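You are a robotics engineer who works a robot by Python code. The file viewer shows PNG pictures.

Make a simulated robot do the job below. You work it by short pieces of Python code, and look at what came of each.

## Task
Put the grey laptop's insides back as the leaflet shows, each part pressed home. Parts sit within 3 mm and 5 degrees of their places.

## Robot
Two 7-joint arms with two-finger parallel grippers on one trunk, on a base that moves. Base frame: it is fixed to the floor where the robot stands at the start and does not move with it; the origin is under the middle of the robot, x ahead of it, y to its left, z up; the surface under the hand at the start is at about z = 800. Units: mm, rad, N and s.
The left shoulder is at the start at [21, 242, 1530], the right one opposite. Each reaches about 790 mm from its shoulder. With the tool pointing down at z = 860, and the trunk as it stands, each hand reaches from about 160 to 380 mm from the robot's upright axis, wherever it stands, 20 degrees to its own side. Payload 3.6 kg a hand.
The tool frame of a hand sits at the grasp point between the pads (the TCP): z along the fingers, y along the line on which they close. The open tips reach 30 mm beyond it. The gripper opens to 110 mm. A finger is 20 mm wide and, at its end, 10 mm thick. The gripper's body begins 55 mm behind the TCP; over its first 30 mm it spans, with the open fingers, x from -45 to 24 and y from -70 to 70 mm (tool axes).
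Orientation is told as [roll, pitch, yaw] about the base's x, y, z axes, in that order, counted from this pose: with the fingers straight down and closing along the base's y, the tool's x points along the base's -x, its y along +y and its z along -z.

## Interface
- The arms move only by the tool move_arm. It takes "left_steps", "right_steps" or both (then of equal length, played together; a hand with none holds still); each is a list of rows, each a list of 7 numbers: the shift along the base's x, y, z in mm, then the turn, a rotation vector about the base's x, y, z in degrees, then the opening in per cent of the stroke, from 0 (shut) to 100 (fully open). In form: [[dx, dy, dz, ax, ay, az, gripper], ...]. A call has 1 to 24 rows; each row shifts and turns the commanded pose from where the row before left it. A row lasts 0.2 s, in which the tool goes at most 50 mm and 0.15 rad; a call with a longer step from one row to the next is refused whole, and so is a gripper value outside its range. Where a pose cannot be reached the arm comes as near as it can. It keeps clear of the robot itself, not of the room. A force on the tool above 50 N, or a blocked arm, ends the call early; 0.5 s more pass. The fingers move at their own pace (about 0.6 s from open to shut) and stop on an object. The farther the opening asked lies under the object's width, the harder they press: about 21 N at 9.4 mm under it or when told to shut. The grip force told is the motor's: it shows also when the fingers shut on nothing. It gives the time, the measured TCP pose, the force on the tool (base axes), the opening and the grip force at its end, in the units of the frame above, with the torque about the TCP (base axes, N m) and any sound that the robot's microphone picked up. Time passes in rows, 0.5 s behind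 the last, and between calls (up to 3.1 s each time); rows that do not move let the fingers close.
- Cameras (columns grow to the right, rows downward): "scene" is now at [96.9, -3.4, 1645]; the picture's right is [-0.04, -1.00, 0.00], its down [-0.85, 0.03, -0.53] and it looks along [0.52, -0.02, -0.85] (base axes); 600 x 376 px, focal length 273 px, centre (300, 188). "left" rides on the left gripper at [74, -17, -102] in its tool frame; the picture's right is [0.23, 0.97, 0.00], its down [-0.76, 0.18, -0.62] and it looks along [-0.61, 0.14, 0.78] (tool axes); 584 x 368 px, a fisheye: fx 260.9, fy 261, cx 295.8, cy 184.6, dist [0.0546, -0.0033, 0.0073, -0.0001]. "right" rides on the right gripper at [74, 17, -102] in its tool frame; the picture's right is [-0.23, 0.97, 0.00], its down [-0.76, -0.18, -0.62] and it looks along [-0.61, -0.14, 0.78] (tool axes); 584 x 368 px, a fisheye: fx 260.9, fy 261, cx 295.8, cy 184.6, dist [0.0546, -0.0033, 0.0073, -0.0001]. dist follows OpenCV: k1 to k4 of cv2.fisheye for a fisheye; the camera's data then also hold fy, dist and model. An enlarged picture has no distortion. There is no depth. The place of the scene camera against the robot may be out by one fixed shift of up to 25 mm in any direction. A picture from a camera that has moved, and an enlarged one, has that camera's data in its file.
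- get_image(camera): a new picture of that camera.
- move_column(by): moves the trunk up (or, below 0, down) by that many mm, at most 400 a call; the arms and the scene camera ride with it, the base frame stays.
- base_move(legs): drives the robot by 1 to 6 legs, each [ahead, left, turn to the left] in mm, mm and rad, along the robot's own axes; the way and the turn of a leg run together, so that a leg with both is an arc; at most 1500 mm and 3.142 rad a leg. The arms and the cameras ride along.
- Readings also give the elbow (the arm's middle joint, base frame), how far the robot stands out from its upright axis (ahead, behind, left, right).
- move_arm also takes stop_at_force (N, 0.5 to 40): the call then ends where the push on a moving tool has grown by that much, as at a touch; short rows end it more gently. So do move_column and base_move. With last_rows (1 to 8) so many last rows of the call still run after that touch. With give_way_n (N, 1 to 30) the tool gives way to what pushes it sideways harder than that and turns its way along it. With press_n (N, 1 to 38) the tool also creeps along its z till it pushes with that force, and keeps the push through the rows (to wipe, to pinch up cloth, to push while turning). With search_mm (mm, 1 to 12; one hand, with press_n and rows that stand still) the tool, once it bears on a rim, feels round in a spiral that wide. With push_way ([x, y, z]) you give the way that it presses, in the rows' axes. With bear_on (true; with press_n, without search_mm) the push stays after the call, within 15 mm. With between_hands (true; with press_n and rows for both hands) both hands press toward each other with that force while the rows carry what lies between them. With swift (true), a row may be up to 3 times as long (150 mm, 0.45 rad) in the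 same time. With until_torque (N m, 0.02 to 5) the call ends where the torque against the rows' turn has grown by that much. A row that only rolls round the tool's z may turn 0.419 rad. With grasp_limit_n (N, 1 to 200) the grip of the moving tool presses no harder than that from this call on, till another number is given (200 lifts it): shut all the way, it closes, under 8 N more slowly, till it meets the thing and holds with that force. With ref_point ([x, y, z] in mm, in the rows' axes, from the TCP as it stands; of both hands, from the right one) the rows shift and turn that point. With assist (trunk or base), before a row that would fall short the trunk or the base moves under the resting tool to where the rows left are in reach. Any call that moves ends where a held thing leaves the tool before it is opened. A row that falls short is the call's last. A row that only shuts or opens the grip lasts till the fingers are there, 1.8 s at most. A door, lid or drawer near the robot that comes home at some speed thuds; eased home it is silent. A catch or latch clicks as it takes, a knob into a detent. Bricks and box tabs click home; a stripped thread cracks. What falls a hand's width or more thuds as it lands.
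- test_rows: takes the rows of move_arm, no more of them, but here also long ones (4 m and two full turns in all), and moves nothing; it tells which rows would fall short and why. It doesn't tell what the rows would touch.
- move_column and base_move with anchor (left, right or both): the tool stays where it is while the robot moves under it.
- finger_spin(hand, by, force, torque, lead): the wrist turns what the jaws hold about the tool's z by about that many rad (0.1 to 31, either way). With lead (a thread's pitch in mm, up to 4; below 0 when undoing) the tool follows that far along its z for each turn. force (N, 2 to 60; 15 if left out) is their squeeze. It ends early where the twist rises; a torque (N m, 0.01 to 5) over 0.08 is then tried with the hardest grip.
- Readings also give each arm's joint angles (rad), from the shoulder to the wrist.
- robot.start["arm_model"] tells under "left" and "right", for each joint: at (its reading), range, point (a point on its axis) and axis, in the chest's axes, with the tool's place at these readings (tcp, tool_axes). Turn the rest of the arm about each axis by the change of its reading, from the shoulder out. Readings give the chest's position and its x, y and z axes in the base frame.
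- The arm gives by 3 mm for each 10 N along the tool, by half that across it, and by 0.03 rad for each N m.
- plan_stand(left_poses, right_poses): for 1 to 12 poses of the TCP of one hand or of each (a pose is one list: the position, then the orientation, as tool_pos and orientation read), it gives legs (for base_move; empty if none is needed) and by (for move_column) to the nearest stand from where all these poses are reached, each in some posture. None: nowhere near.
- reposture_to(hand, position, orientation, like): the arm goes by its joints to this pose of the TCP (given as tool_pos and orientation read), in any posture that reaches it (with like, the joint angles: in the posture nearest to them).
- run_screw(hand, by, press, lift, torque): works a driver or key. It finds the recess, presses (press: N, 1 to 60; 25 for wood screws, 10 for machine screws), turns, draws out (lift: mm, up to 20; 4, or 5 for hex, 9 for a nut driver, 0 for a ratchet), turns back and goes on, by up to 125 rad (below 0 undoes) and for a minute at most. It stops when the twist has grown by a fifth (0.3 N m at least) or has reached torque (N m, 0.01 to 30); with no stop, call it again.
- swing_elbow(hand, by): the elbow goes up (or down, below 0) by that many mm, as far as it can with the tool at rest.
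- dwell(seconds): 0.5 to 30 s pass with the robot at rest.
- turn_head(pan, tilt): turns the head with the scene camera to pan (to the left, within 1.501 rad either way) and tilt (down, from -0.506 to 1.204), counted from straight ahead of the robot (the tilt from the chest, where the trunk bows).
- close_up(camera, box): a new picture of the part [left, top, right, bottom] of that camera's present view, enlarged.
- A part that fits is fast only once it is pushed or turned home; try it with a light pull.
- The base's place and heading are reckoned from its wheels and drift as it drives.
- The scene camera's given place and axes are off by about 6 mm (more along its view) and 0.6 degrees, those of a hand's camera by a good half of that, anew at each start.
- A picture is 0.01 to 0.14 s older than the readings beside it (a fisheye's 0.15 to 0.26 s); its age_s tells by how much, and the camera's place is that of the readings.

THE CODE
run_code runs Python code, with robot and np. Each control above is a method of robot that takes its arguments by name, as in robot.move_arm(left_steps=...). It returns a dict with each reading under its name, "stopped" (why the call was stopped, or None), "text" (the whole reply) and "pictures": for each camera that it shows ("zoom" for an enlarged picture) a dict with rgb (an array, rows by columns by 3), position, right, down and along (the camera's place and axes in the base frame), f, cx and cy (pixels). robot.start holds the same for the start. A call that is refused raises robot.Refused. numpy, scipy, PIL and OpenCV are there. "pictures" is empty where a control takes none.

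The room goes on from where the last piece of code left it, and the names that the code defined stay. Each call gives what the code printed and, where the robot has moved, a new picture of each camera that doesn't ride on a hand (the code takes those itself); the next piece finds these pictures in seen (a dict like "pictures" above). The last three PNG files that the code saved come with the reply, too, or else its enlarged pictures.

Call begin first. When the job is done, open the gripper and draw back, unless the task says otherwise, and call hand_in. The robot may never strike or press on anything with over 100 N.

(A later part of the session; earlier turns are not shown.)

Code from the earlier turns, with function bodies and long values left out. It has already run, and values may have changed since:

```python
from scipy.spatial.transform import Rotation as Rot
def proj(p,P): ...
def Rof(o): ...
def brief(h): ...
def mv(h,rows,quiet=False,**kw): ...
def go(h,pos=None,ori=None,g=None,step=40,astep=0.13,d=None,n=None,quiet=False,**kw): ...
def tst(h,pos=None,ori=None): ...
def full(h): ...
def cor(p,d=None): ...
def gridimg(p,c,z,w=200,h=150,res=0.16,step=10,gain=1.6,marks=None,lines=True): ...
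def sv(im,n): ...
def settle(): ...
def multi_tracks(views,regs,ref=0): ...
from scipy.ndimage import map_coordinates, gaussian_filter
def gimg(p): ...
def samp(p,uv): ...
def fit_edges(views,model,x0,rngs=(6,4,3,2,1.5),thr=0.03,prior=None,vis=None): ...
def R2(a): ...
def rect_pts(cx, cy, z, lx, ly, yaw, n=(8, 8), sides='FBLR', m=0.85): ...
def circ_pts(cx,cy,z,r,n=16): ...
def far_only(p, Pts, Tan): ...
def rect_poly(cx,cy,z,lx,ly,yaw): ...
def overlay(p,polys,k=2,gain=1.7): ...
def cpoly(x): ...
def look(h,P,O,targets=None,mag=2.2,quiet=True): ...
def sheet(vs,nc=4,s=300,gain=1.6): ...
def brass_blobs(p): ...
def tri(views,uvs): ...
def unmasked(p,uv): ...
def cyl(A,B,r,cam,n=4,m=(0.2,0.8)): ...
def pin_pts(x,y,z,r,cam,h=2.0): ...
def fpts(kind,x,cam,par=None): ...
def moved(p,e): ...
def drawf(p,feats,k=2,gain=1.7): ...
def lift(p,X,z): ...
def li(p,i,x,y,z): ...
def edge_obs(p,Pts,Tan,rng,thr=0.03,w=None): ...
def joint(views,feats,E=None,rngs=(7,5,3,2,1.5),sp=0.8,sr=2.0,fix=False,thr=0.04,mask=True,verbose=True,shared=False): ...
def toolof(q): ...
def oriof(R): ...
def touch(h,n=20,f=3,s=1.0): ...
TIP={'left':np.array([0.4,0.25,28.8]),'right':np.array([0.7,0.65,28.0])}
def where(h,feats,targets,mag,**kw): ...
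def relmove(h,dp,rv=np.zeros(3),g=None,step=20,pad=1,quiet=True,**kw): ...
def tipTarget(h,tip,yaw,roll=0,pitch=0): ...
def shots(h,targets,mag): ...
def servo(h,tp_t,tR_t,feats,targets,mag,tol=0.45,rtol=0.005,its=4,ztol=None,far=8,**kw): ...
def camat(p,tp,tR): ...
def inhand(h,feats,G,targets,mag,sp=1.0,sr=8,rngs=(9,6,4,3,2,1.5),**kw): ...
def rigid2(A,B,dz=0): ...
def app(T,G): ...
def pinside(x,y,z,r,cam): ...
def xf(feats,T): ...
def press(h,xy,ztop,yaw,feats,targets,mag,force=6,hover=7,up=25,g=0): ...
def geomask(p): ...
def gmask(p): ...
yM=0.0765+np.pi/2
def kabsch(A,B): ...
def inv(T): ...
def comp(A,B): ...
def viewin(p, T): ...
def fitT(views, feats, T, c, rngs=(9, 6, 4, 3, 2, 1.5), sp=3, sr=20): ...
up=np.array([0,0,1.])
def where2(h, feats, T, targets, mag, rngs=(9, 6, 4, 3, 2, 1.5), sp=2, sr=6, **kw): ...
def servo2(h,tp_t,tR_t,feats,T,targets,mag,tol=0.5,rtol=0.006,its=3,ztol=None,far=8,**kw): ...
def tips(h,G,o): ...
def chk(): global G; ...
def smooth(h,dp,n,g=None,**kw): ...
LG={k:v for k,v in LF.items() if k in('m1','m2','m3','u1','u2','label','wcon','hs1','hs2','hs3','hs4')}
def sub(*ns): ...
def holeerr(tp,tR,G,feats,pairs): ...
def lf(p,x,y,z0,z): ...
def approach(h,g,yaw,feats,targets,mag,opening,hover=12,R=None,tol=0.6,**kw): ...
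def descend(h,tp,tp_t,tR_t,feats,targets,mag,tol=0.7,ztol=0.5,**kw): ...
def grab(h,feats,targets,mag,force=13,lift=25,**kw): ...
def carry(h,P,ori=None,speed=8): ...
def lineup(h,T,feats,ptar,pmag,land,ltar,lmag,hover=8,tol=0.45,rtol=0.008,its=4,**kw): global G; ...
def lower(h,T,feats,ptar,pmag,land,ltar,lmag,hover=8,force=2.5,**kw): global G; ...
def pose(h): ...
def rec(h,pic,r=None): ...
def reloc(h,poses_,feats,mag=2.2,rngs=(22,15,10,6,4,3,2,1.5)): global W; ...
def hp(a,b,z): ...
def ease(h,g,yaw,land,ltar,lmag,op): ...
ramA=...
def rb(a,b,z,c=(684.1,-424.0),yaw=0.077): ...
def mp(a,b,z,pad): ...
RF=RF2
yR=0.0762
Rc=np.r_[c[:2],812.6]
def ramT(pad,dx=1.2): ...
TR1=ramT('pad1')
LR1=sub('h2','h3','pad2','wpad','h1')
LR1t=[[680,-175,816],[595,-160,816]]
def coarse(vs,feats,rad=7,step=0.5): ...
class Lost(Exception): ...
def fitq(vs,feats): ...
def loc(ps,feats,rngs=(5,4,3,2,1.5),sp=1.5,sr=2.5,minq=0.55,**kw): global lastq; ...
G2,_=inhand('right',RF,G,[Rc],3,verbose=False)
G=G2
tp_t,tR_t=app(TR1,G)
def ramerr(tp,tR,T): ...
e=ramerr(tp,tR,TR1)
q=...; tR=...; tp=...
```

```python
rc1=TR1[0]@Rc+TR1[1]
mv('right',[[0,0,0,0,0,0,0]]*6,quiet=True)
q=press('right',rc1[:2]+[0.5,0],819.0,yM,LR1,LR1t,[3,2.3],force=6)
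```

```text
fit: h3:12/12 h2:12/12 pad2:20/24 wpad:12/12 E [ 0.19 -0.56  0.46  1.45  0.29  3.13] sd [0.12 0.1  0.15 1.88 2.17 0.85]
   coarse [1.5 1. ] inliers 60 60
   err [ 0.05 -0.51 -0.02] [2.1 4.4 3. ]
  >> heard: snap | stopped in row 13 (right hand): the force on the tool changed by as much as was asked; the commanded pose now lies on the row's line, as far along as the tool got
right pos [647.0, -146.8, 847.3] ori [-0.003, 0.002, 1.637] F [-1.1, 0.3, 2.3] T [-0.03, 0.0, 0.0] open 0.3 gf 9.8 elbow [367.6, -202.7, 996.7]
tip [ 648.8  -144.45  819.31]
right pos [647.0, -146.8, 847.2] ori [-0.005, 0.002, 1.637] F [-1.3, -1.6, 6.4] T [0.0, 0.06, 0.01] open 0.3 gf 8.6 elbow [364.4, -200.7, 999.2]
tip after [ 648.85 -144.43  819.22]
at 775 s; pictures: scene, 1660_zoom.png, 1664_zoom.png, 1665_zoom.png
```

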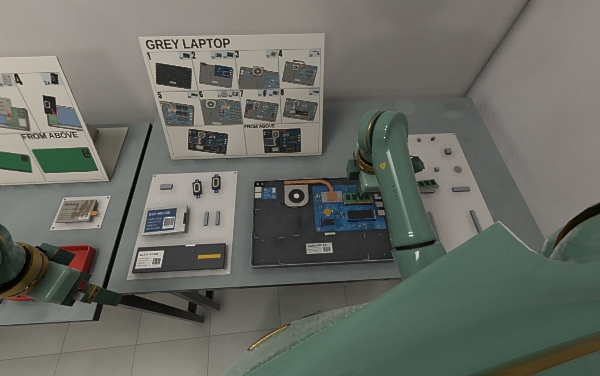

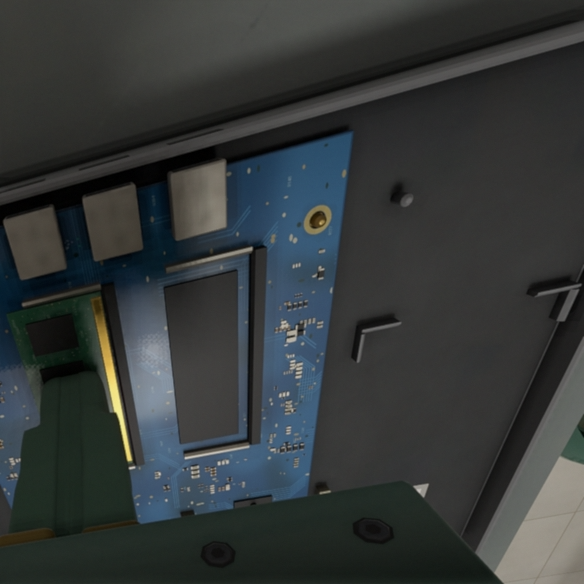

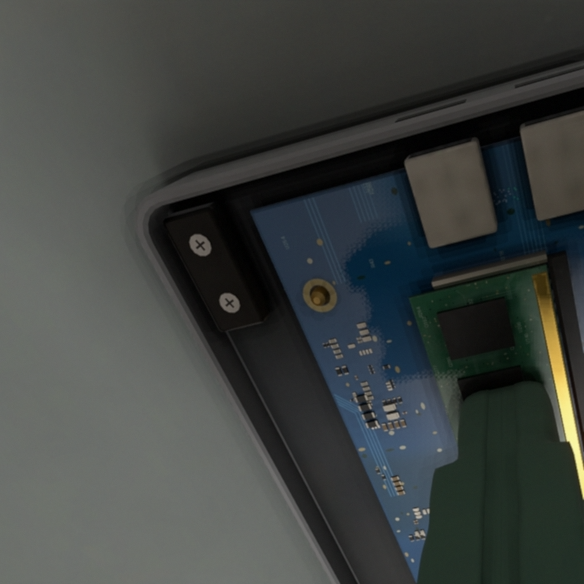

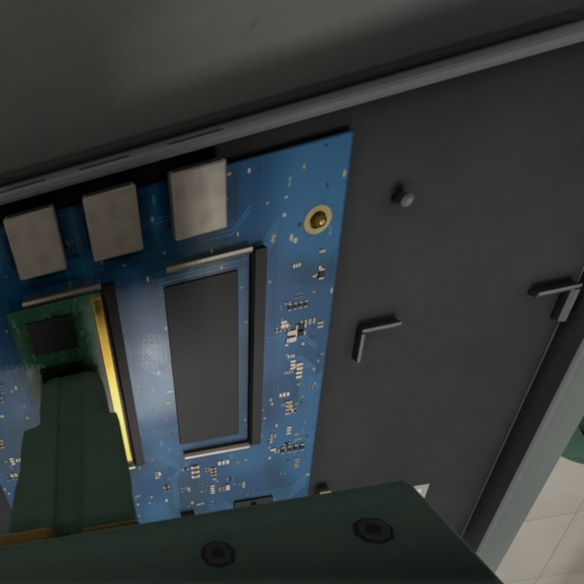

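```python
AV=[cor(p) for p in ramA]; k=584/380
cl=[[(288,219),(172,273),(116,242)],[(129,266),(108,122),(181,80)],[(97,210),(185,100),(258,122)],[(274,155),(237,264),(180,276)]]
Wc=[tri([AV[0],AV[3],AV[5]],np.array(c_)*k) for c_ in cl]; print(Wc)
TA=kabsch(rect_poly(*Rc,30,67.6,yR)[:4],[w[0] for w in Wc])
Ts=[]
for p in AV:
    T=fitT([p],RF,TA,Rc,rngs=(7,5,3,2,1.5),sp=2,sr=25); Ts.append(T); print((T[0]@Rc+T[1]).round(2),Rot.from_matrix(T[0]).as_euler('xyz')*1000)
RA_=Rot.from_matrix([T[0] for T in Ts]).mean().as_matrix(); TA=(RA_,np.mean([T[0]@Rc+T[1] for T in Ts],0)-RA_@Rc)
print(rect_poly(*Rc,30,67.6,yR)[:4]@TA[0].T+TA[1])
relmove('right',[0,0,25],g=100)
v=look('right',[685,-400,890],[0,0,0.1],[[685,-390,808]],mag=2.2)
sv(gridimg(cor(v[0]),[695,-375,0],811,170,90,0.14,step=5,gain=1.5),'a.png')
```

```text
[(array([ 704.72, -294.03,  804.84]), array([6.06, 4.28, 1.85])), (array([ 716.07, -360.76,  804.65]), array([4.15, 4.31, 2.69])), (array([ 687.52, -365.7 ,  809.9 ]), array([1.5 , 2.6 , 1.96])), (array([ 676.24, -299.09,  811.86]), array([4.3 , 2.84, 0.9 ]))]
   fit: pcb:33/36 c0:10/14 c1:10/14 c2:13/14 c3:14/14 gold:12/12 E [ 0.22 -0.66 -2.4   2.06 -2.76 -1.44] sd [0.2  0.04 0.24 6.13 4.5  4.56]
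[ 696.36 -329.21  810.2 ] [ -1.59 211.99  95.37]
   fit: pcb:33/36 c0:14/14 c1:12/14 c2:13/14 c3:14/14 gold:12/12 E [ 1.06 -0.18 -1.38 -3.98 -7.31 -3.9 ] sd [0.12 0.03 0.21 6.73 4.62 3.76]
[ 695.39 -329.79  809.39] [  4.99 216.53  97.92]
   fit: pcb:28/36 c0:14/14 c1:14/14 c2:14/14 c3:14/14 gold:12/12 E [ 0.94  0.3  -1.9  -3.05 -8.93 -3.25] sd [0.21 0.08 0.28 6.24 4.35 4.41]
[ 695.66 -330.25  809.87] [  3.92 218.16  97.25]
   fit: pcb:27/36 c0:14/14 c1:14/14 c2:14/14 c3:12/14 gold:12/12 E [  1.11   0.55  -0.64  -6.11 -16.51  -4.54] sd [0.18 0.21 0.46 6.47 6.98 2.69]
[ 695.26 -330.54  808.68] [  7.28 225.72  98.61]
   fit: pcb:32/36 c0:14/14 c1:14/14 c2:14/14 c3:14/14 gold:12/12 E [  1.08   1.18  -2.43  -4.21 -14.28  -5.07] sd [0.12 0.09 0.3  6.75 6.29 2.62]
[ 695.74 -331.13  810.41] [  5.5  223.49  99.14]
   fit: pcb:24/36 c0:14/14 c1:14/14 c2:14/14 c3:14/14 gold:12/12 E [  0.09   0.67  -1.11 -15.63  -6.45  -0.92] sd [ 0.04  0.14  0.37  6.4  11.94  1.65]
[ 696.35 -330.56  808.91] [ 16.   215.67  94.9 ]
[[ 704.49 -294.39  807.1 ]
 [ 715.94 -361.    805.58]
 [ 687.1  -366.1   812.06]
 [ 675.65 -299.5   813.57]]
at 780 s; pictures: scene, a.png
```

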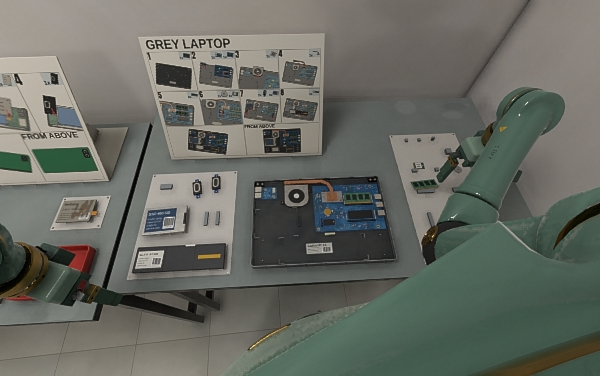

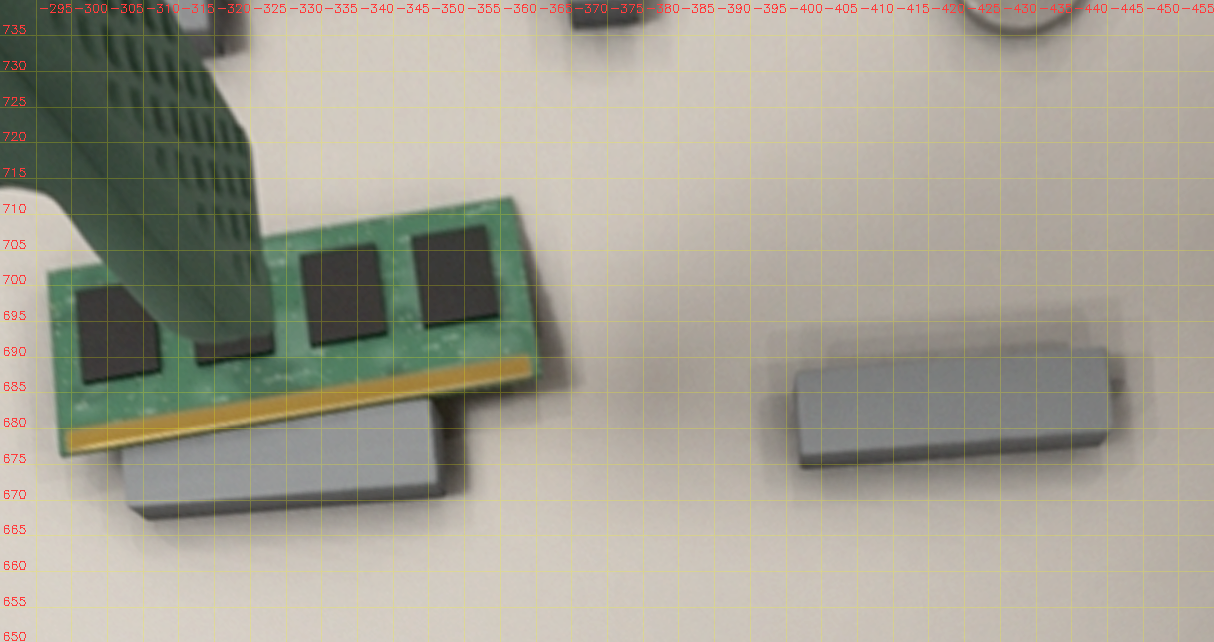

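```python
RGa=Rof([0,0,yR]); gA=Rc+np.r_[R2(yR)@[-5.5,0],-2.8]; Gt=(gA-RGa@TIP['right'],RGa)
Wp_,WR=app(TA,(Gt[0]+up*14,RGa)); print(Wp_,oriof(WR)); print(tst('right',Wp_+[0,0,30],oriof(WR)))
go('right',Wp_+[6,0,30],oriof(WR),g=75/1.1); go('right',Wp_,oriof(WR),step=8,stop_at_force=3)
def where2(h,feats,T,targets,mag,rngs=(5,4,3,2,1.5),sp=2,sr=6,minq=0.55,**kw):
    ps=shots(h,[T[0]@np.array(t,float)+T[1] for t in targets],mag); vs=[viewin(cor(p),T) for p in ps]
    for v in vs[1:]:
        for k in ('position','right','down','along','tp'): v[k]=vs[0][k]
    for v in vs: gimg(v); gmask(v)
    d=coarse(vs,feats); vs=[moved(v,np.r_[d,0,0,0]) for v in vs]
    for v in vs: v['tp']=v['tp']+d
    _,E,q=joint(vs,feats,rngs=rngs,sp=sp,sr=sr,fix=True,shared=True,**kw); i,n=fitq(q,feats)
    if i<minq*n or i<15:
        global lastq; lastq=q; raise Lost(f'{i}/{n} {d}')
    tp,tR=toolof(q[0]); return tp,tR,q
tp,tR,q=servo2('right',Gt[0]+up*10,RGa,RF,TA,[Rc],2.8,tol=0.7,rtol=0.01)
relmove('right',TA[0]@(Gt[0]-tp),step=1.5,stop_at_force=2,quiet=False)
tp,tR,q=where2('right',RF,TA,[Rc],2.8); print(tp-Gt[0],tips('right',(tp,tR),67.6))
sv(drawf(q[0],RF,2,1.5),'a.png')
```

```text
[ 699.77 -331.11  848.86] [0.02 0.22 0.18]
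every row is in reach
right pos [704.0, -331.6, 879.0] ori [0.013, 0.217, 0.171] F [-0.3, 0.4, 0.2] T [-0.06, 0.0, 0.02] open 93.3 gf 0.1 elbow [469.6, -235.3, 1017.4]
right pos [697.3, -334.6, 849.4] ori [0.03, 0.218, 0.174] F [1.0, -0.1, -0.2] T [0.04, -0.02, 0.02] open 75.3 gf 0.1 elbow [470.5, -221.7, 1016.7]
   fit: pcb:33/36 c0:10/14 c1:10/14 c2:10/14 c3:14/14 gold:12/12 E [ 0.05 -0.29  0.32  0.77  0.83 -1.22] sd [0.14 0.2  0.19 4.22 3.77 2.48]
   err [ 0.51  1.85 -4.26] [-10.   -3.7  -1.6]
   err [-0.55  0.59 -1.05] [-1.9 -3.8 -0.1]
   err [-0.12  0.36  0.51] [-1.8 -3.5 -0.1]
right pos [695.9, -332.2, 834.8] ori [0.024, 0.221, 0.173] F [-0.2, -0.3, -1.0] T [0.0, 0.0, 0.02] open 75.3 gf 0.0 elbow [470.6, -218.8, 1016.3]
   fit: pcb:32/36 c0:10/14 c1:10/14 c2:10/14 c3:14/14 gold:12/12 E [ 0.25  0.09 -0.61  1.83  2.21 -2.01] sd [0.1  0.13 0.17 3.99 3.54 2.53]
[0.37 0.43 0.34] [810.05 810.12 810.17 810.24]
at 788 s; pictures: scene, a.png
```

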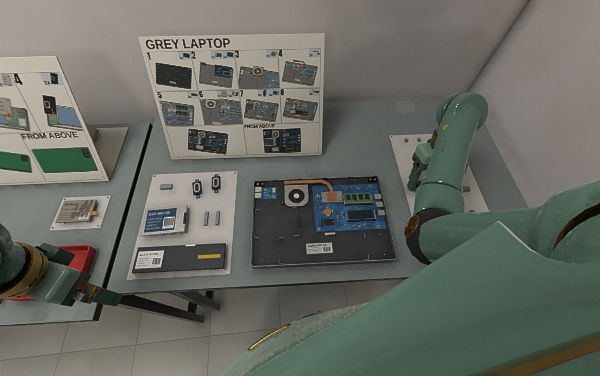

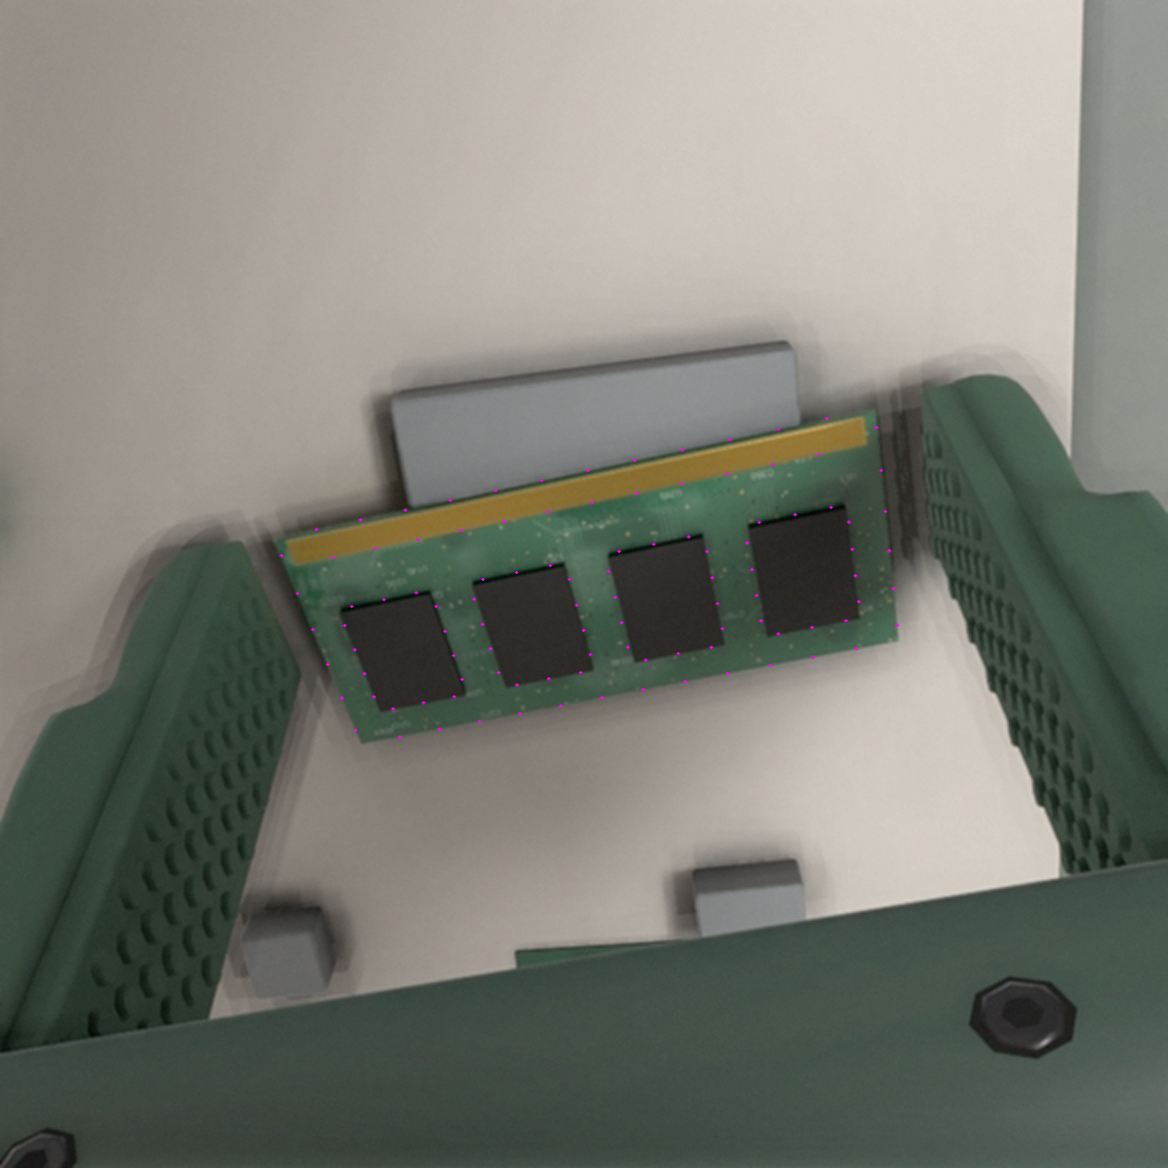

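```python
relmove('right',TA[0]@np.array([-0.3,-0.4,-0.6]),step=0.4,stop_at_force=1.5)
mv('right',[[0,0,0,0,0,0,0]]*8,grasp_limit_n=8)
tp,tR,q=where2('right',RF,TA,[Rc],2.8); G=(tp,tR); print(tips('right',G,67.6))
relmove('right',[0,0,5],step=1); G2,q=inhand('right',RF,G,[Rc],2.8); print(G2[0]-G[0],(oriof(G2[1])-oriof(G[1]))*1000); G=G2
TB=(np.eye(3),np.array([677.2,-328.6,812.6])-Rc); tp_t,tR_t=app(TB,G)
if abs(G2[0][2]-tp[2])<0.7:
    p0,_=pose('right'); carry('right',[p0[0]-3,p0[1],tp_t[2]+9],oriof(tR_t),speed=3)
    carry('right',tp_t+[0,0,30],speed=4)
    ps=shots('right',[[677,-329,811]],3); sv(gridimg(cor(ps[0]),[677,-329,0],811.5,80,50,0.08,step=5,gain=1.4),'a.png')
```

```text
right pos [695.3, -331.6, 834.2] ori [0.022, 0.215, 0.17] F [-0.3, 0.8, 1.1] T [0.07, 0.01, 0.0] open 66.8 gf 7.7 elbow [469.8, -220.0, 1016.6]
   fit: pcb:26/27 c0:9/14 c1:10/14 c2:10/14 c3:14/14 gold:12/12 E [-0.28 -0.12  0.16  5.25  8.68 -6.84] sd [0.11 0.13 0.23 4.09 3.87 2.61]
[808.55 808.67 808.99 809.11]
   fit: pcb:26/27 c0:9/14 c1:10/14 c2:10/14 c3:14/14 gold:12/12 E [-0.03 -0.07  0.27  2.3   5.02  1.19] sd [0.11 0.15 0.23 4.72 4.29 2.9 ]
[-0.03 -0.07  0.27] [2.65 4.85 1.21]
right pos [690.9, -333.0, 847.0] ori [0.007, 0.012, 0.069] F [0.8, -0.3, -1.0] T [0.0, 0.01, -0.01] open 66.8 gf 7.7 elbow [442.0, -191.6, 1012.8]
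right pos [669.9, -332.4, 867.8] ori [0.005, 0.011, 0.067] F [0.1, 0.3, 0.2] T [-0.02, -0.05, 0.0] open 66.8 gf 7.6 elbow [424.1, -195.3, 1003.6]
at 797 s; pictures: scene, a.png
```

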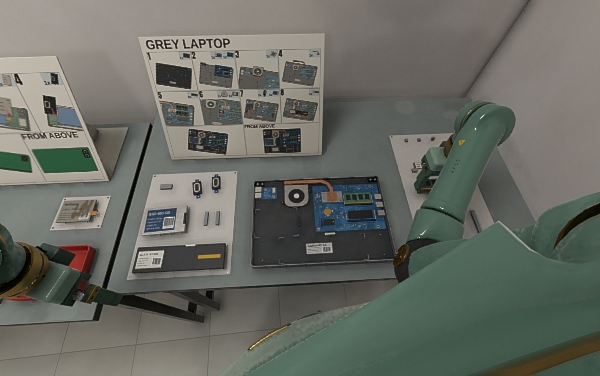

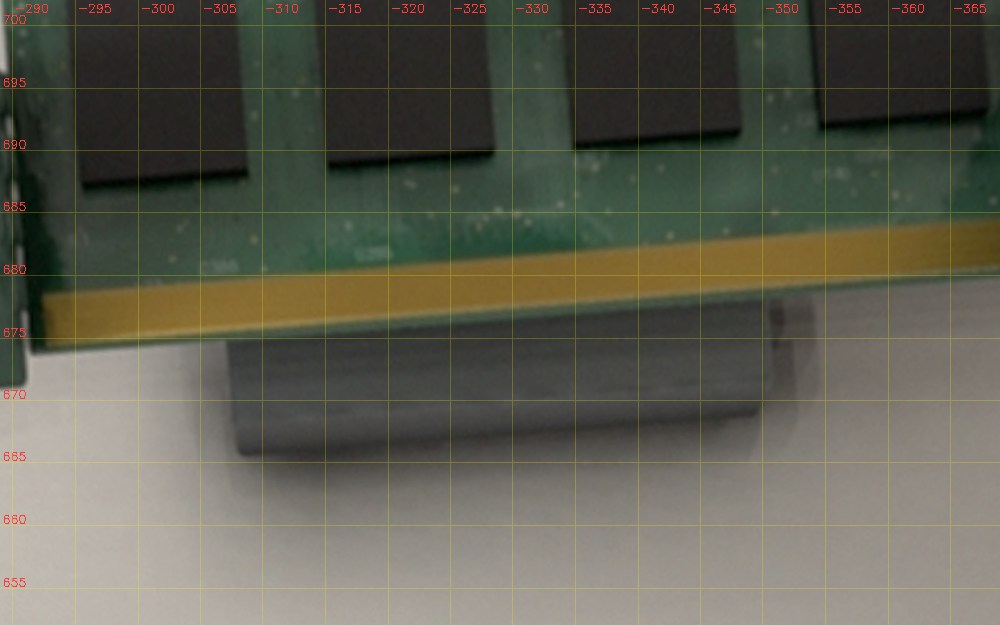

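```python
tp,tR=toolof(cor(ps[0])); TB=(np.eye(3),np.array([676.4,-329.0,812.6])-Rc); tp_t,tR_t=app(TB,G); print(tp_t-tp)
relmove('right',np.r_[(tp_t-tp)[:2],0]); relmove('right',[0,0,(tp_t-tp)[2]+4],step=3,stop_at_force=2)
touch('right',18,1.5,0.4)
G2,q=inhand('right',RF,G,[Rc],2.8); print(G2[0]-G[0],(oriof(G2[1])-oriof(G[1]))*1000)
mv('right',[[0,0,0,0,0,0,74/1.1]]*5); relmove('right',[0,0,30],step=4)
v=look('right',[676,-329,872],[0,0,1.65],[[676,-329,812]],mag=3)
vs=[viewin(cor(v[0]),TB)]; gimg(vs[0]); gmask(vs[0]); d=coarse(vs,RF); TB2=(TB[0],TB[1]-d)
TB2=fitT([cor(v[0])],RF,TB2,Rc,rngs=(5,4,3,2,1.5),sp=1.5,sr=[3,3,20]); print(TB2[0]@Rc+TB2[1],Rot.from_matrix(TB2[0]).as_euler('xyz')*1000)
sv(drawf(viewin(cor(v[0]),TB2),RF,2,1.5),'a.png')
```

```text
[ -0.35  -0.09 -29.49]
  >> stopped in row 15 (right hand): the force on the tool changed by as much as was asked; the commanded pose now lies on the row's line, as far along as the tool got
right pos [670.9, -331.5, 837.7] ori [0.006, 0.012, 0.069] F [0.5, 0.0, 0.6] T [-0.01, -0.01, 0.02] open 66.8 gf 7.6 elbow [422.9, -183.1, 1006.7]
   fit: pcb:27/27 c0:9/14 c1:9/14 c2:11/14 c3:13/14 gold:10/12 E [-0.   -0.03  0.14  0.43  2.3   0.89] sd [0.11 0.16 0.23 4.75 4.27 2.93]
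[-0.   -0.03  0.14] [0.59 2.27 0.9 ]
right pos [669.7, -330.7, 837.0] ori [0.006, 0.013, 0.069] F [0.9, 0.7, 0.3] T [0.01, 0.02, -0.01] open 74.2 gf 0.0 elbow [426.3, -183.6, 1006.0]
   fit: pcb:24/35 c0:14/14 c1:14/14 c2:14/14 c3:14/14 gold:12/12 E [ 0.33 -0.63  0.63 -1.62 -0.56 -1.82] sd [0.03 0.11 0.25 2.62 2.91 1.51]
[ 676.07 -329.37  811.97] [1.62 0.56 1.82]
at 812 s; pictures: scene, a.png
```

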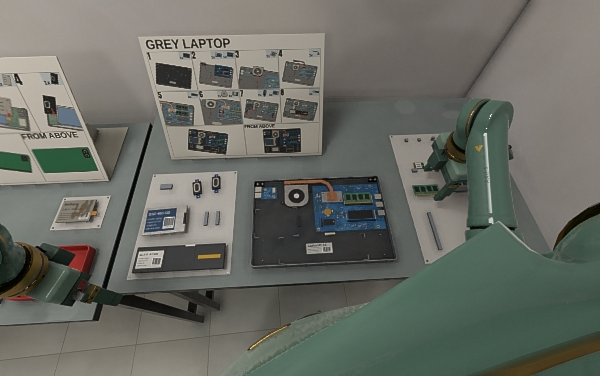

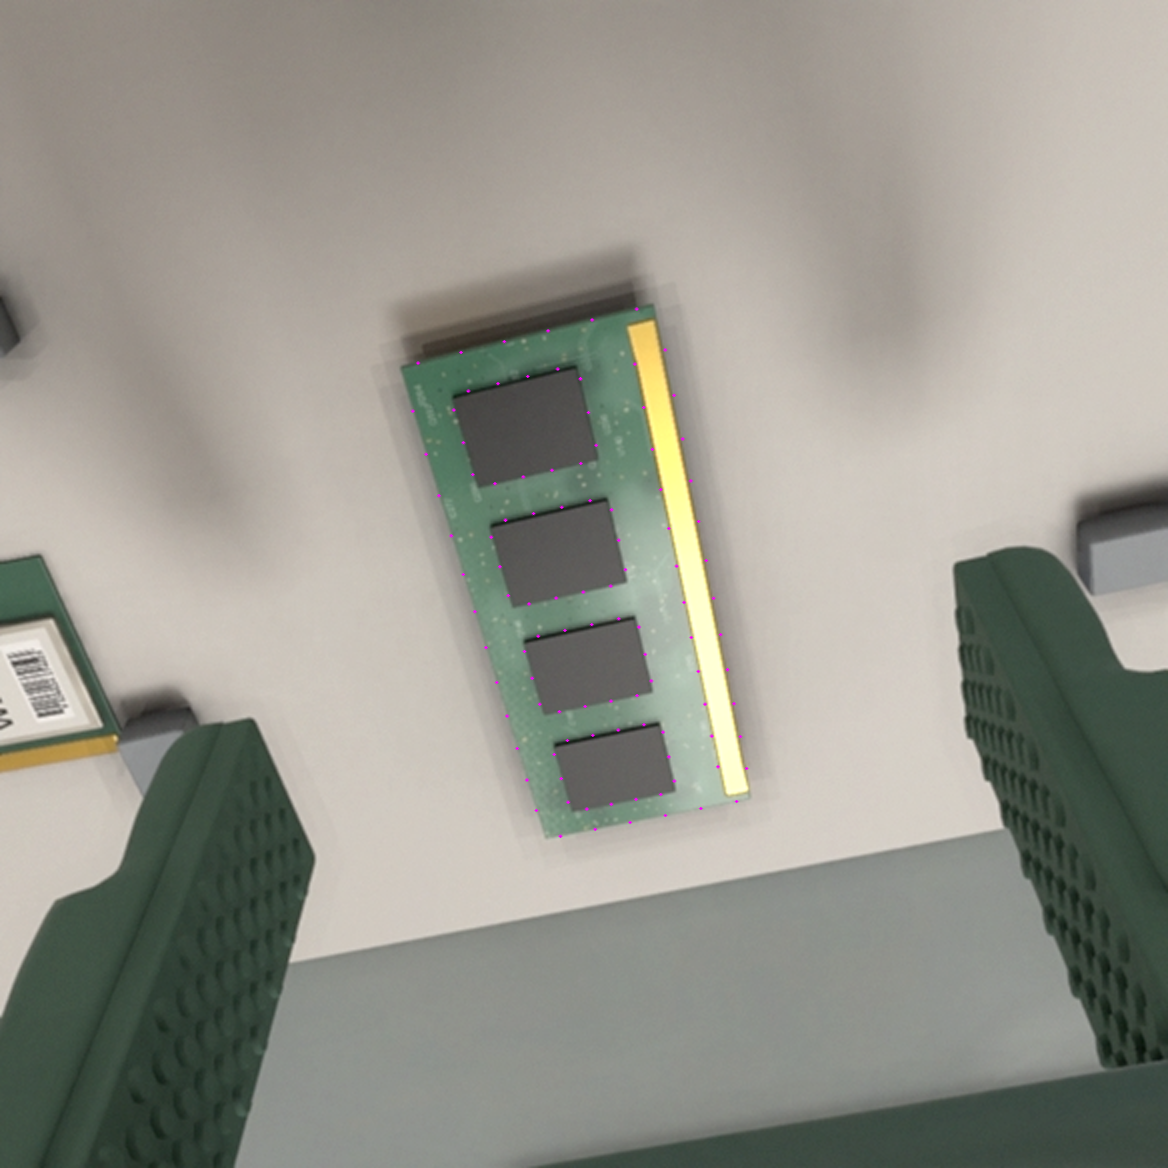

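```python
import inspect
print(RF); print(TB2,Rc,yR,TIP); print(brief('right'))
```

```text
{'pcb': ['r', array([ 683.18, -423.76,  812.63,   30.2 ,   67.34,    0.08]), [3, 3, 3, 0.3, 0.3, 0.01], {'n': (6, 12), 'sides': 'FBLR', 'm': 0.85}, None], 'c0': ['r', array([ 683.97, -399.84,  813.49,   15.22,   11.4 ,    0.08]), [3, 3, 3, 0.3, 0.3, 0.01], {'n': (4, 3), 'm': 0.7}, [-0.58, -0.58, -0.58]], 'c1': ['r', array([ 685.15, -415.76,  813.57,   15.22,   11.36,    0.07]), [3, 3, 3, 0.3, 0.3, 0.01], {'n': (4, 3), 'm': 0.7}, [-0.58, -0.58, -0.58]], 'c2': ['r', array([ 686.36, -431.63,  813.54,   15.21,   11.32,    0.08]), [3, 3, 3, 0.3, 0.3, 0.01], {'n': (4, 3), 'm': 0.7}, [-0.58, -0.58, -0.58]], 'c3': ['r', array([ 687.65, -447.44,  813.33,   15.22,   11.2 ,    0.08]), [3, 3, 3, 0.3, 0.3, 0.01], {'n': (4, 3), 'm': 0.7}, [-0.58, -0.58, -0.58]], 'gold': ['r', array([ 670.31, -425.07,  812.87,    3.2 ,   65.  ,    0.07]), [3, 3, 3, 0.3, 0.3, 0.01], {'n': (1, 12), 'sides': 'F', 'm': 0.85}, [1, 0, -1]]}
(array([[ 1., -0.,  0.],
       [ 0.,  1., -0.],
       [-0.,  0.,  1.]]), array([-8.34, 94.46,  0.44])) [ 683.18 -423.76  812.6 ] 0.0762 {'left': array([ 0.4 ,  0.25, 28.8 ]), 'right': array([ 0.7 ,  0.65, 28.  ])}
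right pos [673.7, -331.7, 871.7] ori [0.004, -0.001, 1.646] F [0.1, -0.1, 0.6] T [0.02, -0.01, -0.01] open 74.2 gf 0.0 elbow [393.2, -299.6, 1007.5]
at 812 s; pictures: none, as the robot has not moved
```

```python
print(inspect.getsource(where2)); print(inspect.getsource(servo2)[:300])
RF_A=xf(RF,TB2); Rc2=TB2[0]@Rc+TB2[1]; yR2=yR+np.arctan2(TB2[0][1,0],TB2[0][0,0]); print(Rc2,yR2)
h='right'
tp,tR,q=where(h,RF_A,[Rc2],2.2)
print(tp,oriof(tR))
sv(drawf(q[0],RF_A,2),'a.png'); sv(full(h)['rgb'],'b.png')
```

```text
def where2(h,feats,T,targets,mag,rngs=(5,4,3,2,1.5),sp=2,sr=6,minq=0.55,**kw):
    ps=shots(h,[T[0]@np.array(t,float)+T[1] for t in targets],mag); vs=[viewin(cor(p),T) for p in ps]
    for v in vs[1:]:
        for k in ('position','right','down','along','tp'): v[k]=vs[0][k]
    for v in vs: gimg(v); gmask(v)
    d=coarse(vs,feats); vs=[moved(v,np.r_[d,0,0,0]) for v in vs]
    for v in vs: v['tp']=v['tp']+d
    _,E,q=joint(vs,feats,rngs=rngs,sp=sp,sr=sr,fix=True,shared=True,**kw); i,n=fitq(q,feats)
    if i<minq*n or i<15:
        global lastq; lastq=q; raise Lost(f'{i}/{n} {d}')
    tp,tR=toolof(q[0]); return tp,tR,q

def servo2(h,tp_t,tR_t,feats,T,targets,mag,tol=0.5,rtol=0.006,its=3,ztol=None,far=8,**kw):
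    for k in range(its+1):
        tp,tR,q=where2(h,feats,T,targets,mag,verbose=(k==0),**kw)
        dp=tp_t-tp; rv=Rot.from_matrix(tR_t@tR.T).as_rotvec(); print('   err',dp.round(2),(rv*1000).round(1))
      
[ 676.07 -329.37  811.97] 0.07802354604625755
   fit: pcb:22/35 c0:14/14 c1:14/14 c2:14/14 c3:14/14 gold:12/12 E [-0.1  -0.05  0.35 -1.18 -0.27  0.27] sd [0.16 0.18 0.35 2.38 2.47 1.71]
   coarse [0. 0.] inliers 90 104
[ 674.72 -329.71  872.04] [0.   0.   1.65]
at 812 s; pictures: scene, a.png, b.png
```

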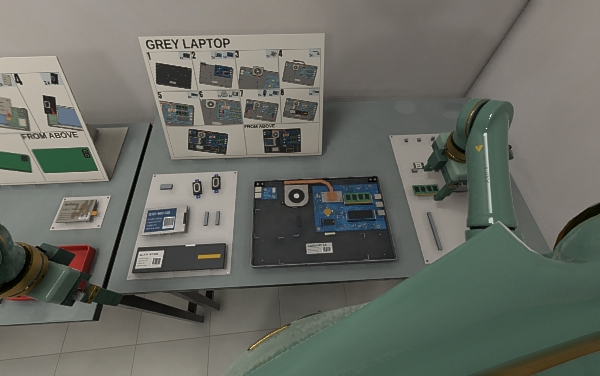

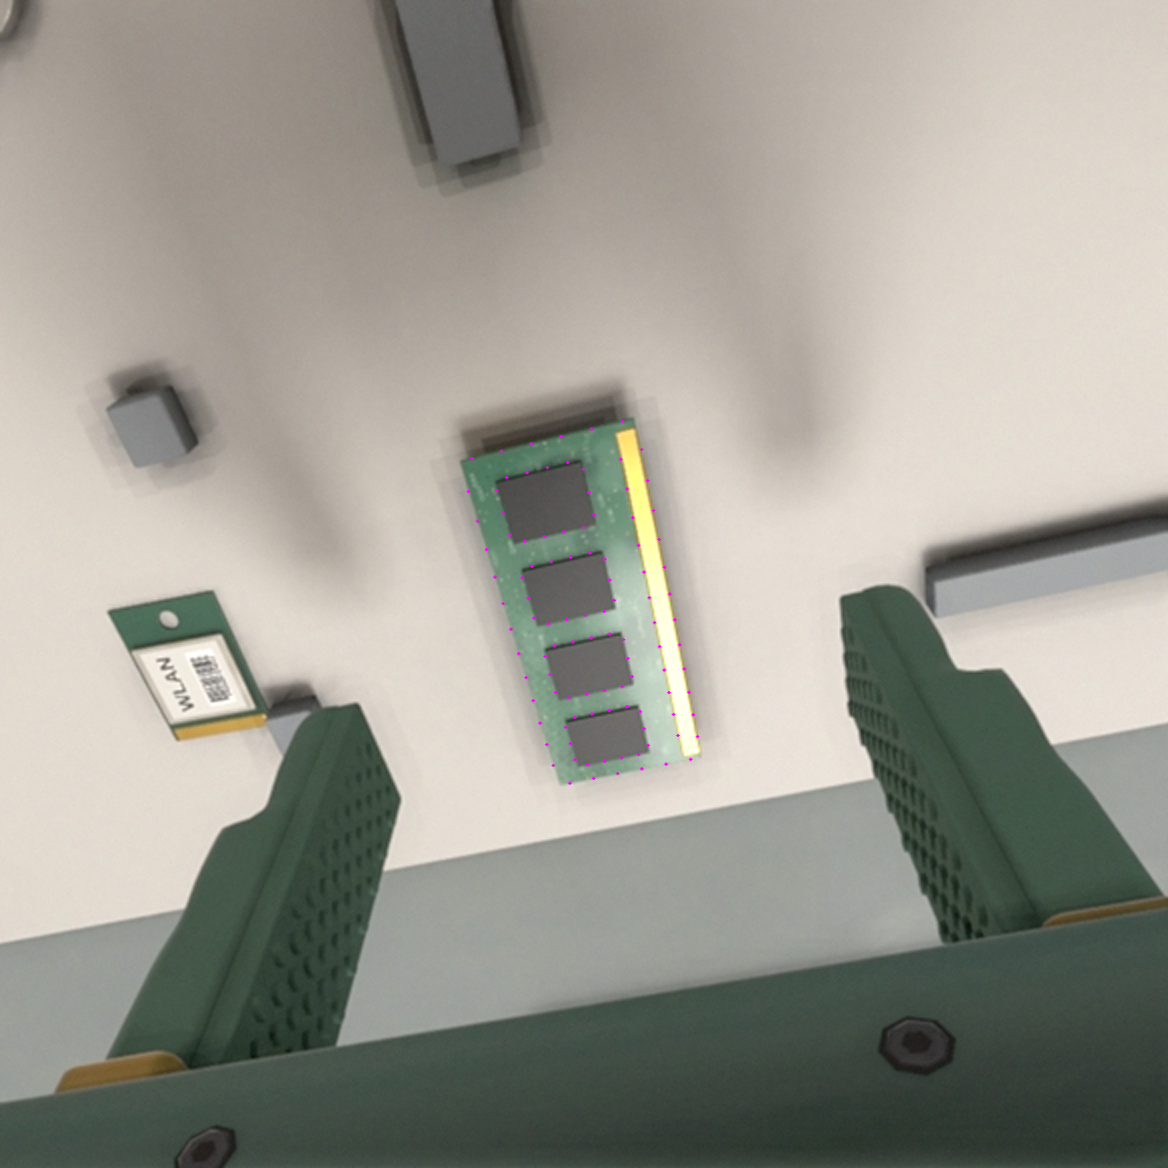

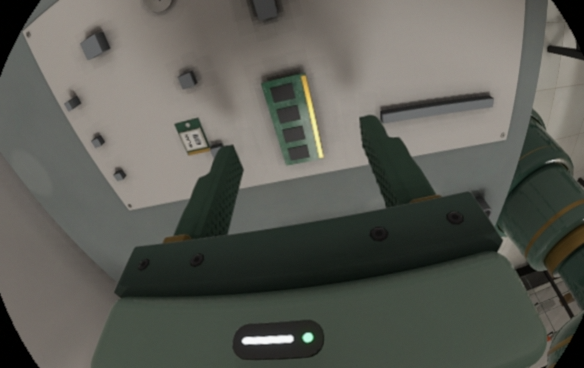

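```python
h='right'
g=np.r_[Rc2[:2],Rc2[2]-2.8]
(tp,tR,q),tp_t,tR_t=approach(h,g,yR2+np.pi/2,RF_A,[Rc2],2.2,36,hover=10)
tp,tR,q=descend(h,tp,tp_t,tR_t,RF_A,[Rc2],2.2,tol=0.6,ztol=0.4)
print(tp+tR@TIP[h],g,brief(h))
sv(drawf(q[0],RF_A,2),'a.png')
```

```text
every row is in reach
   fit: pcb:21/34 c0:14/14 c1:14/14 c2:14/14 c3:14/14 gold:12/12 E [ 0.46  0.39 -1.29 -1.33 -0.29  0.13] sd [0.09 0.13 0.27 2.31 2.44 1.56]
   coarse [-1.5  0. ] inliers 91 104
   err [2.93 0.23 0.99] [ 0.   0.1 -0.6]
   err [-0.09  0.29 -0.75] [ 0.9 -0.4 -1. ]
   fit: pcb:19/36 c0:14/14 c1:14/14 c2:14/14 c3:14/14 gold:12/12 E [-0.1   0.08  0.   -1.2  -0.11  0.98] sd [0.07 0.13 0.26 2.28 2.44 1.54]
   coarse [-1. -1.] inliers 88 104
   err [-0.75  0.56  0.02] [ 0.2  0.7 -0.7]
   err [-0.91 -0.54  0.32] [ 1.4  0.7 -0.6]
   err [-0.2   0.35 -0.28] [ 0.9 -0.7 -0.6]
[ 676.26 -329.75  809.45] [ 676.07 -329.37  809.17] right pos [677.6, -331.7, 838.6] ori [0.001, 0.002, 1.644] F [-0.4, 0.3, 0.0] T [-0.02, 0.03, 0.0] open 36.5 gf 0.1 elbow [393.5, -277.3, 1003.4]
at 822 s; pictures: scene, a.png
```

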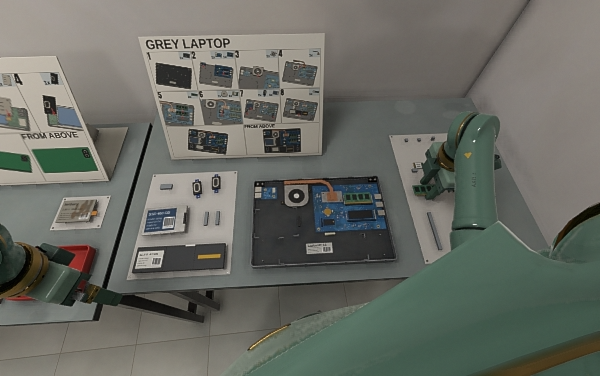

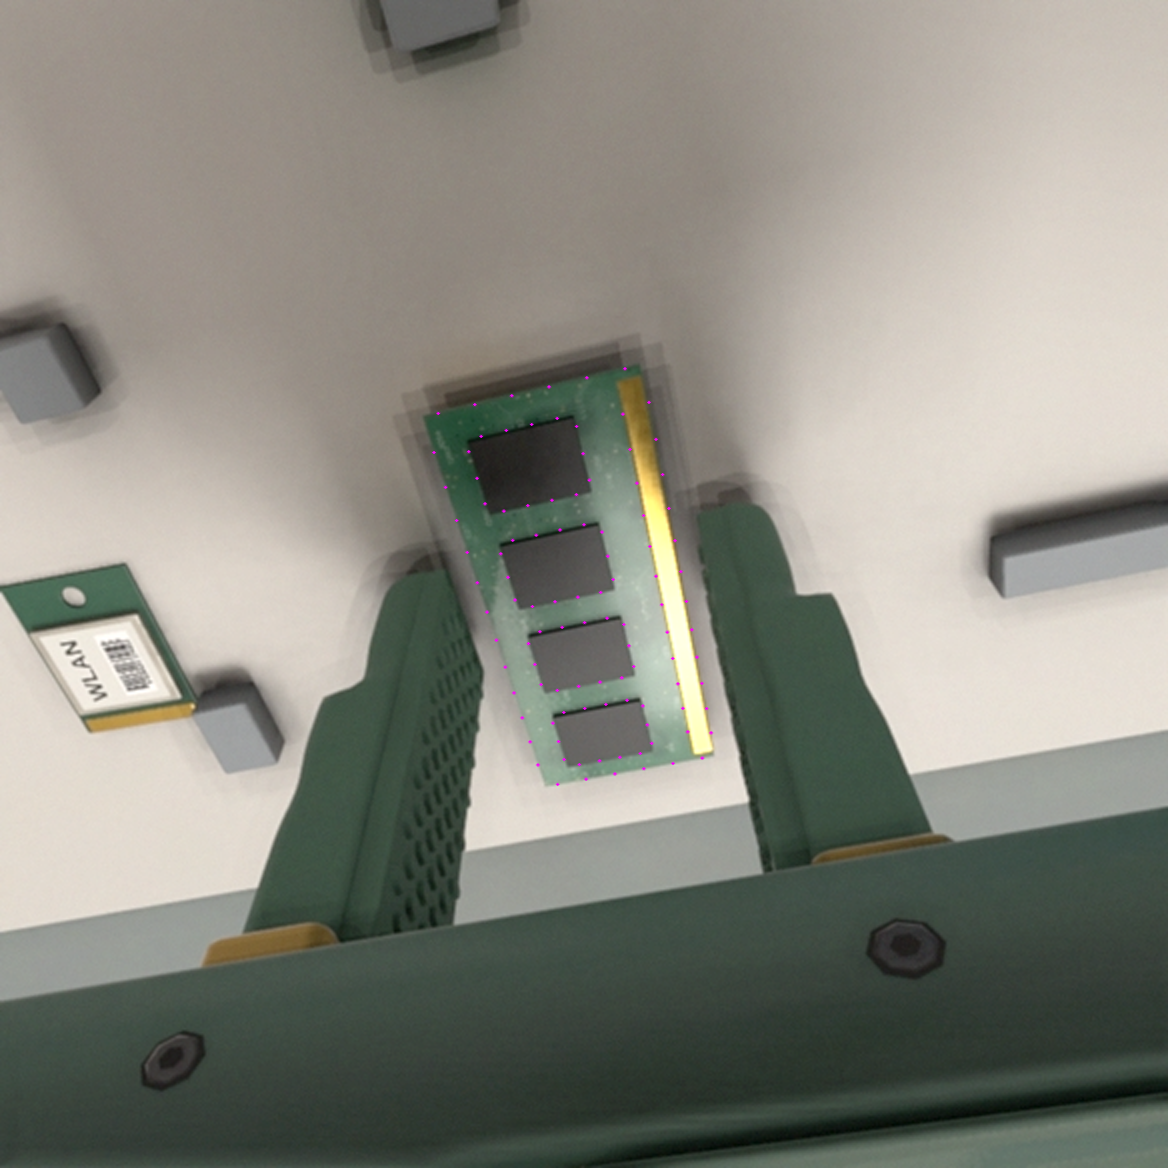

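```python
relmove(h,[0,0,-0.3]); 
GA,q=grab(h,RF_A,[Rc2],2.2,force=9,lift=27)
print(GA); 
if GA is not None:
    G=app(inv(TB2),GA); print(tips(h,G,30),Rc)
sv(drawf(q[0],RF_A,2),'a.png')
print({k:v[1].round(2).tolist() for k,v in LG.items()}); print(list(LR1),LR1t)
```

```text
right pos [677.0, -331.4, 838.3] ori [0.001, 0.002, 1.644] F [-0.1, -0.5, 1.6] T [0.01, -0.03, 0.01] open 29.6 gf 8.0 elbow [392.9, -277.1, 1000.5]
   fit: pcb:13/21 c0:14/14 c1:14/14 c2:14/14 c3:14/14 gold:12/12 E [-0.05  0.19 -0.1  -6.3  -2.03 -2.92] sd [0.18 0.13 0.34 4.81 6.9  1.93]
   coarse [ 0. -1.] inliers 84 89
after 4 mm [-0.01 -0.02  0.15] [-0.86  2.22 -1.1 ]
   fit: pcb:20/21 c0:14/14 c1:14/14 c2:14/14 c3:13/14 gold:12/12 E [-0.06  0.04  0.1  -3.38 -2.58 -0.22] sd [0.18 0.11 0.31 4.78 6.8  1.92]
after lift [-0.07  0.03  0.24] [-3.19  5.78 -1.35]
right pos [676.0, -331.7, 865.4] ori [0.001, 0.002, 1.644] F [0.5, -0.3, 0.0] T [0.01, 0.0, 0.01] open 29.6 gf 8.3 elbow [396.4, -295.5, 1004.4]
(array([ 676.7 , -328.86,  837.67]), array([[ 0.07, -1.  ,  0.  ],
       [-1.  , -0.07, -0.01],
       [ 0.01, -0.  , -1.  ]]))
[810.23 810.51 810.11 810.39] [ 683.18 -423.76  812.6 ]
{'m1': [562.77, -44.82, 814.26, 3.96], 'm2': [573.71, -188.5, 814.38, 3.97], 'm3': [685.35, -179.96, 814.54, 4.01], 'u1': [666.69, 92.68, 814.25, 3.93], 'u2': [648.45, 69.19, 814.21, 3.91], 'label': [516.7, -46.33, 812.77, 24.26, 60.35, 0.08], 'wcon': [551.51, -71.76, 817.06, 4.67, 24.18, 0.08], 'hs1': [681.19, 112.86, 819.32, 2.12], 'hs2': [682.14, 100.89, 819.27, 2.1], 'hs3': [703.67, -182.6, 819.54, 2.26], 'hs4': [704.51, -194.55, 819.63, 2.24], 'kL1': [530.74, 85.35, 817.66, 1.46], 'kL2': [482.87, 81.68, 818.02, 1.5], 'kR1': [551.78, -190.17, 817.82, 1.5], 'kR2': [503.89, -193.83, 817.79, 1.51], 'sFLx': [603.41, 111.26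, 815.88, 7.0, 2.05, 0.08], 'sFLy': [610.25, 105.23, 816.41, 2.01, 7.0, 0.08], 'sFRx': [611.17, 8.88, 816.08, 7.0, 1.88, 0.08], 'sFRy': [617.17, 15.84, 816.14, 2.1, 7.0, 0.08], 'sBLx': [543.98, 106.71, 815.97, 7.0, 2.01, 0.08], 'sBLy': [538.0, 99.75, 815.93, 1.69, 7.0, 0.08], 'sBRx': [551.75, 4.35, 816.05, 7.0, 1.86, 0.08], 'sBRy': [544.78, 10.34, 816.07, 1.65, 7.0, 0.08], 'bFLx': [531.36, 48.43, 816.69, 7.0, 1.79, 0.08], 'bFLy': [538.29, 42.52, 816.18, 1.81, 7.0, 0.08], 'bBLx': [483.8, 44.87, 816.41, 7.0, 1.84, 0.08], 'bBLy': [477.89, 38.01, 816.28, 1.86, 7.0, 0.08], 'bFRx': [546.72, -153.71, 816.08, 7.0, 1.92, 0.08], 'bFRy': [552.73, -146.73, 816.26, 1.97, 7.0, 0.08], 'bBRx': [499.32, -157.32, 816.3, 7.0, 2.01, 0.08], 'bBRy': [492.35, -151.33, 816.27, 1.86, 7.0, 0.08], 'h1': [562.55, -44.97, 815.88, 3.67], 'h2': [573.7, -188.59, 815.83, 3.69], 'h3': [685.52, -179.93, 815.85, 3.7], 'pad1': [647.62, -144.8, 816.3, 22.44, 60.22, 0.08], 'pad2': [603.75, -148.26, 816.23, 22.29, 60.45, 0.08], 'wpad': [580.61, -70.22, 816.47, 16.25, 27.51, 0.08], 'die': [649.59, -79.32, 817.54, 12.2, 14.19, 0.08], 'coin': [608.5, -67.4, 816.97, 8.95], 'so1': [658.98, -57.48, 817.5, 3.42], 'so2': [640.25, -101.12, 817.55, 3.42], 'Uh1': [666.73, 92.72, 815.54, 3.68], 'Uh2': [648.41, 69.14, 815.64, 3.71], 'Ucon': [665.49, 70.0, 817.51, 14.09, 7.07, 0.08], 'Fdisc': [648.92, 11.0, 820.77, 20.86], 'Fhub': [648.92, 11.0, 821.26, 6.49]}
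['h1', 'h2', 'h3', 'pad2', 'wpad'] [[680, -175, 816], [595, -160, 816]]
at 829 s; pictures: scene, a.png
```

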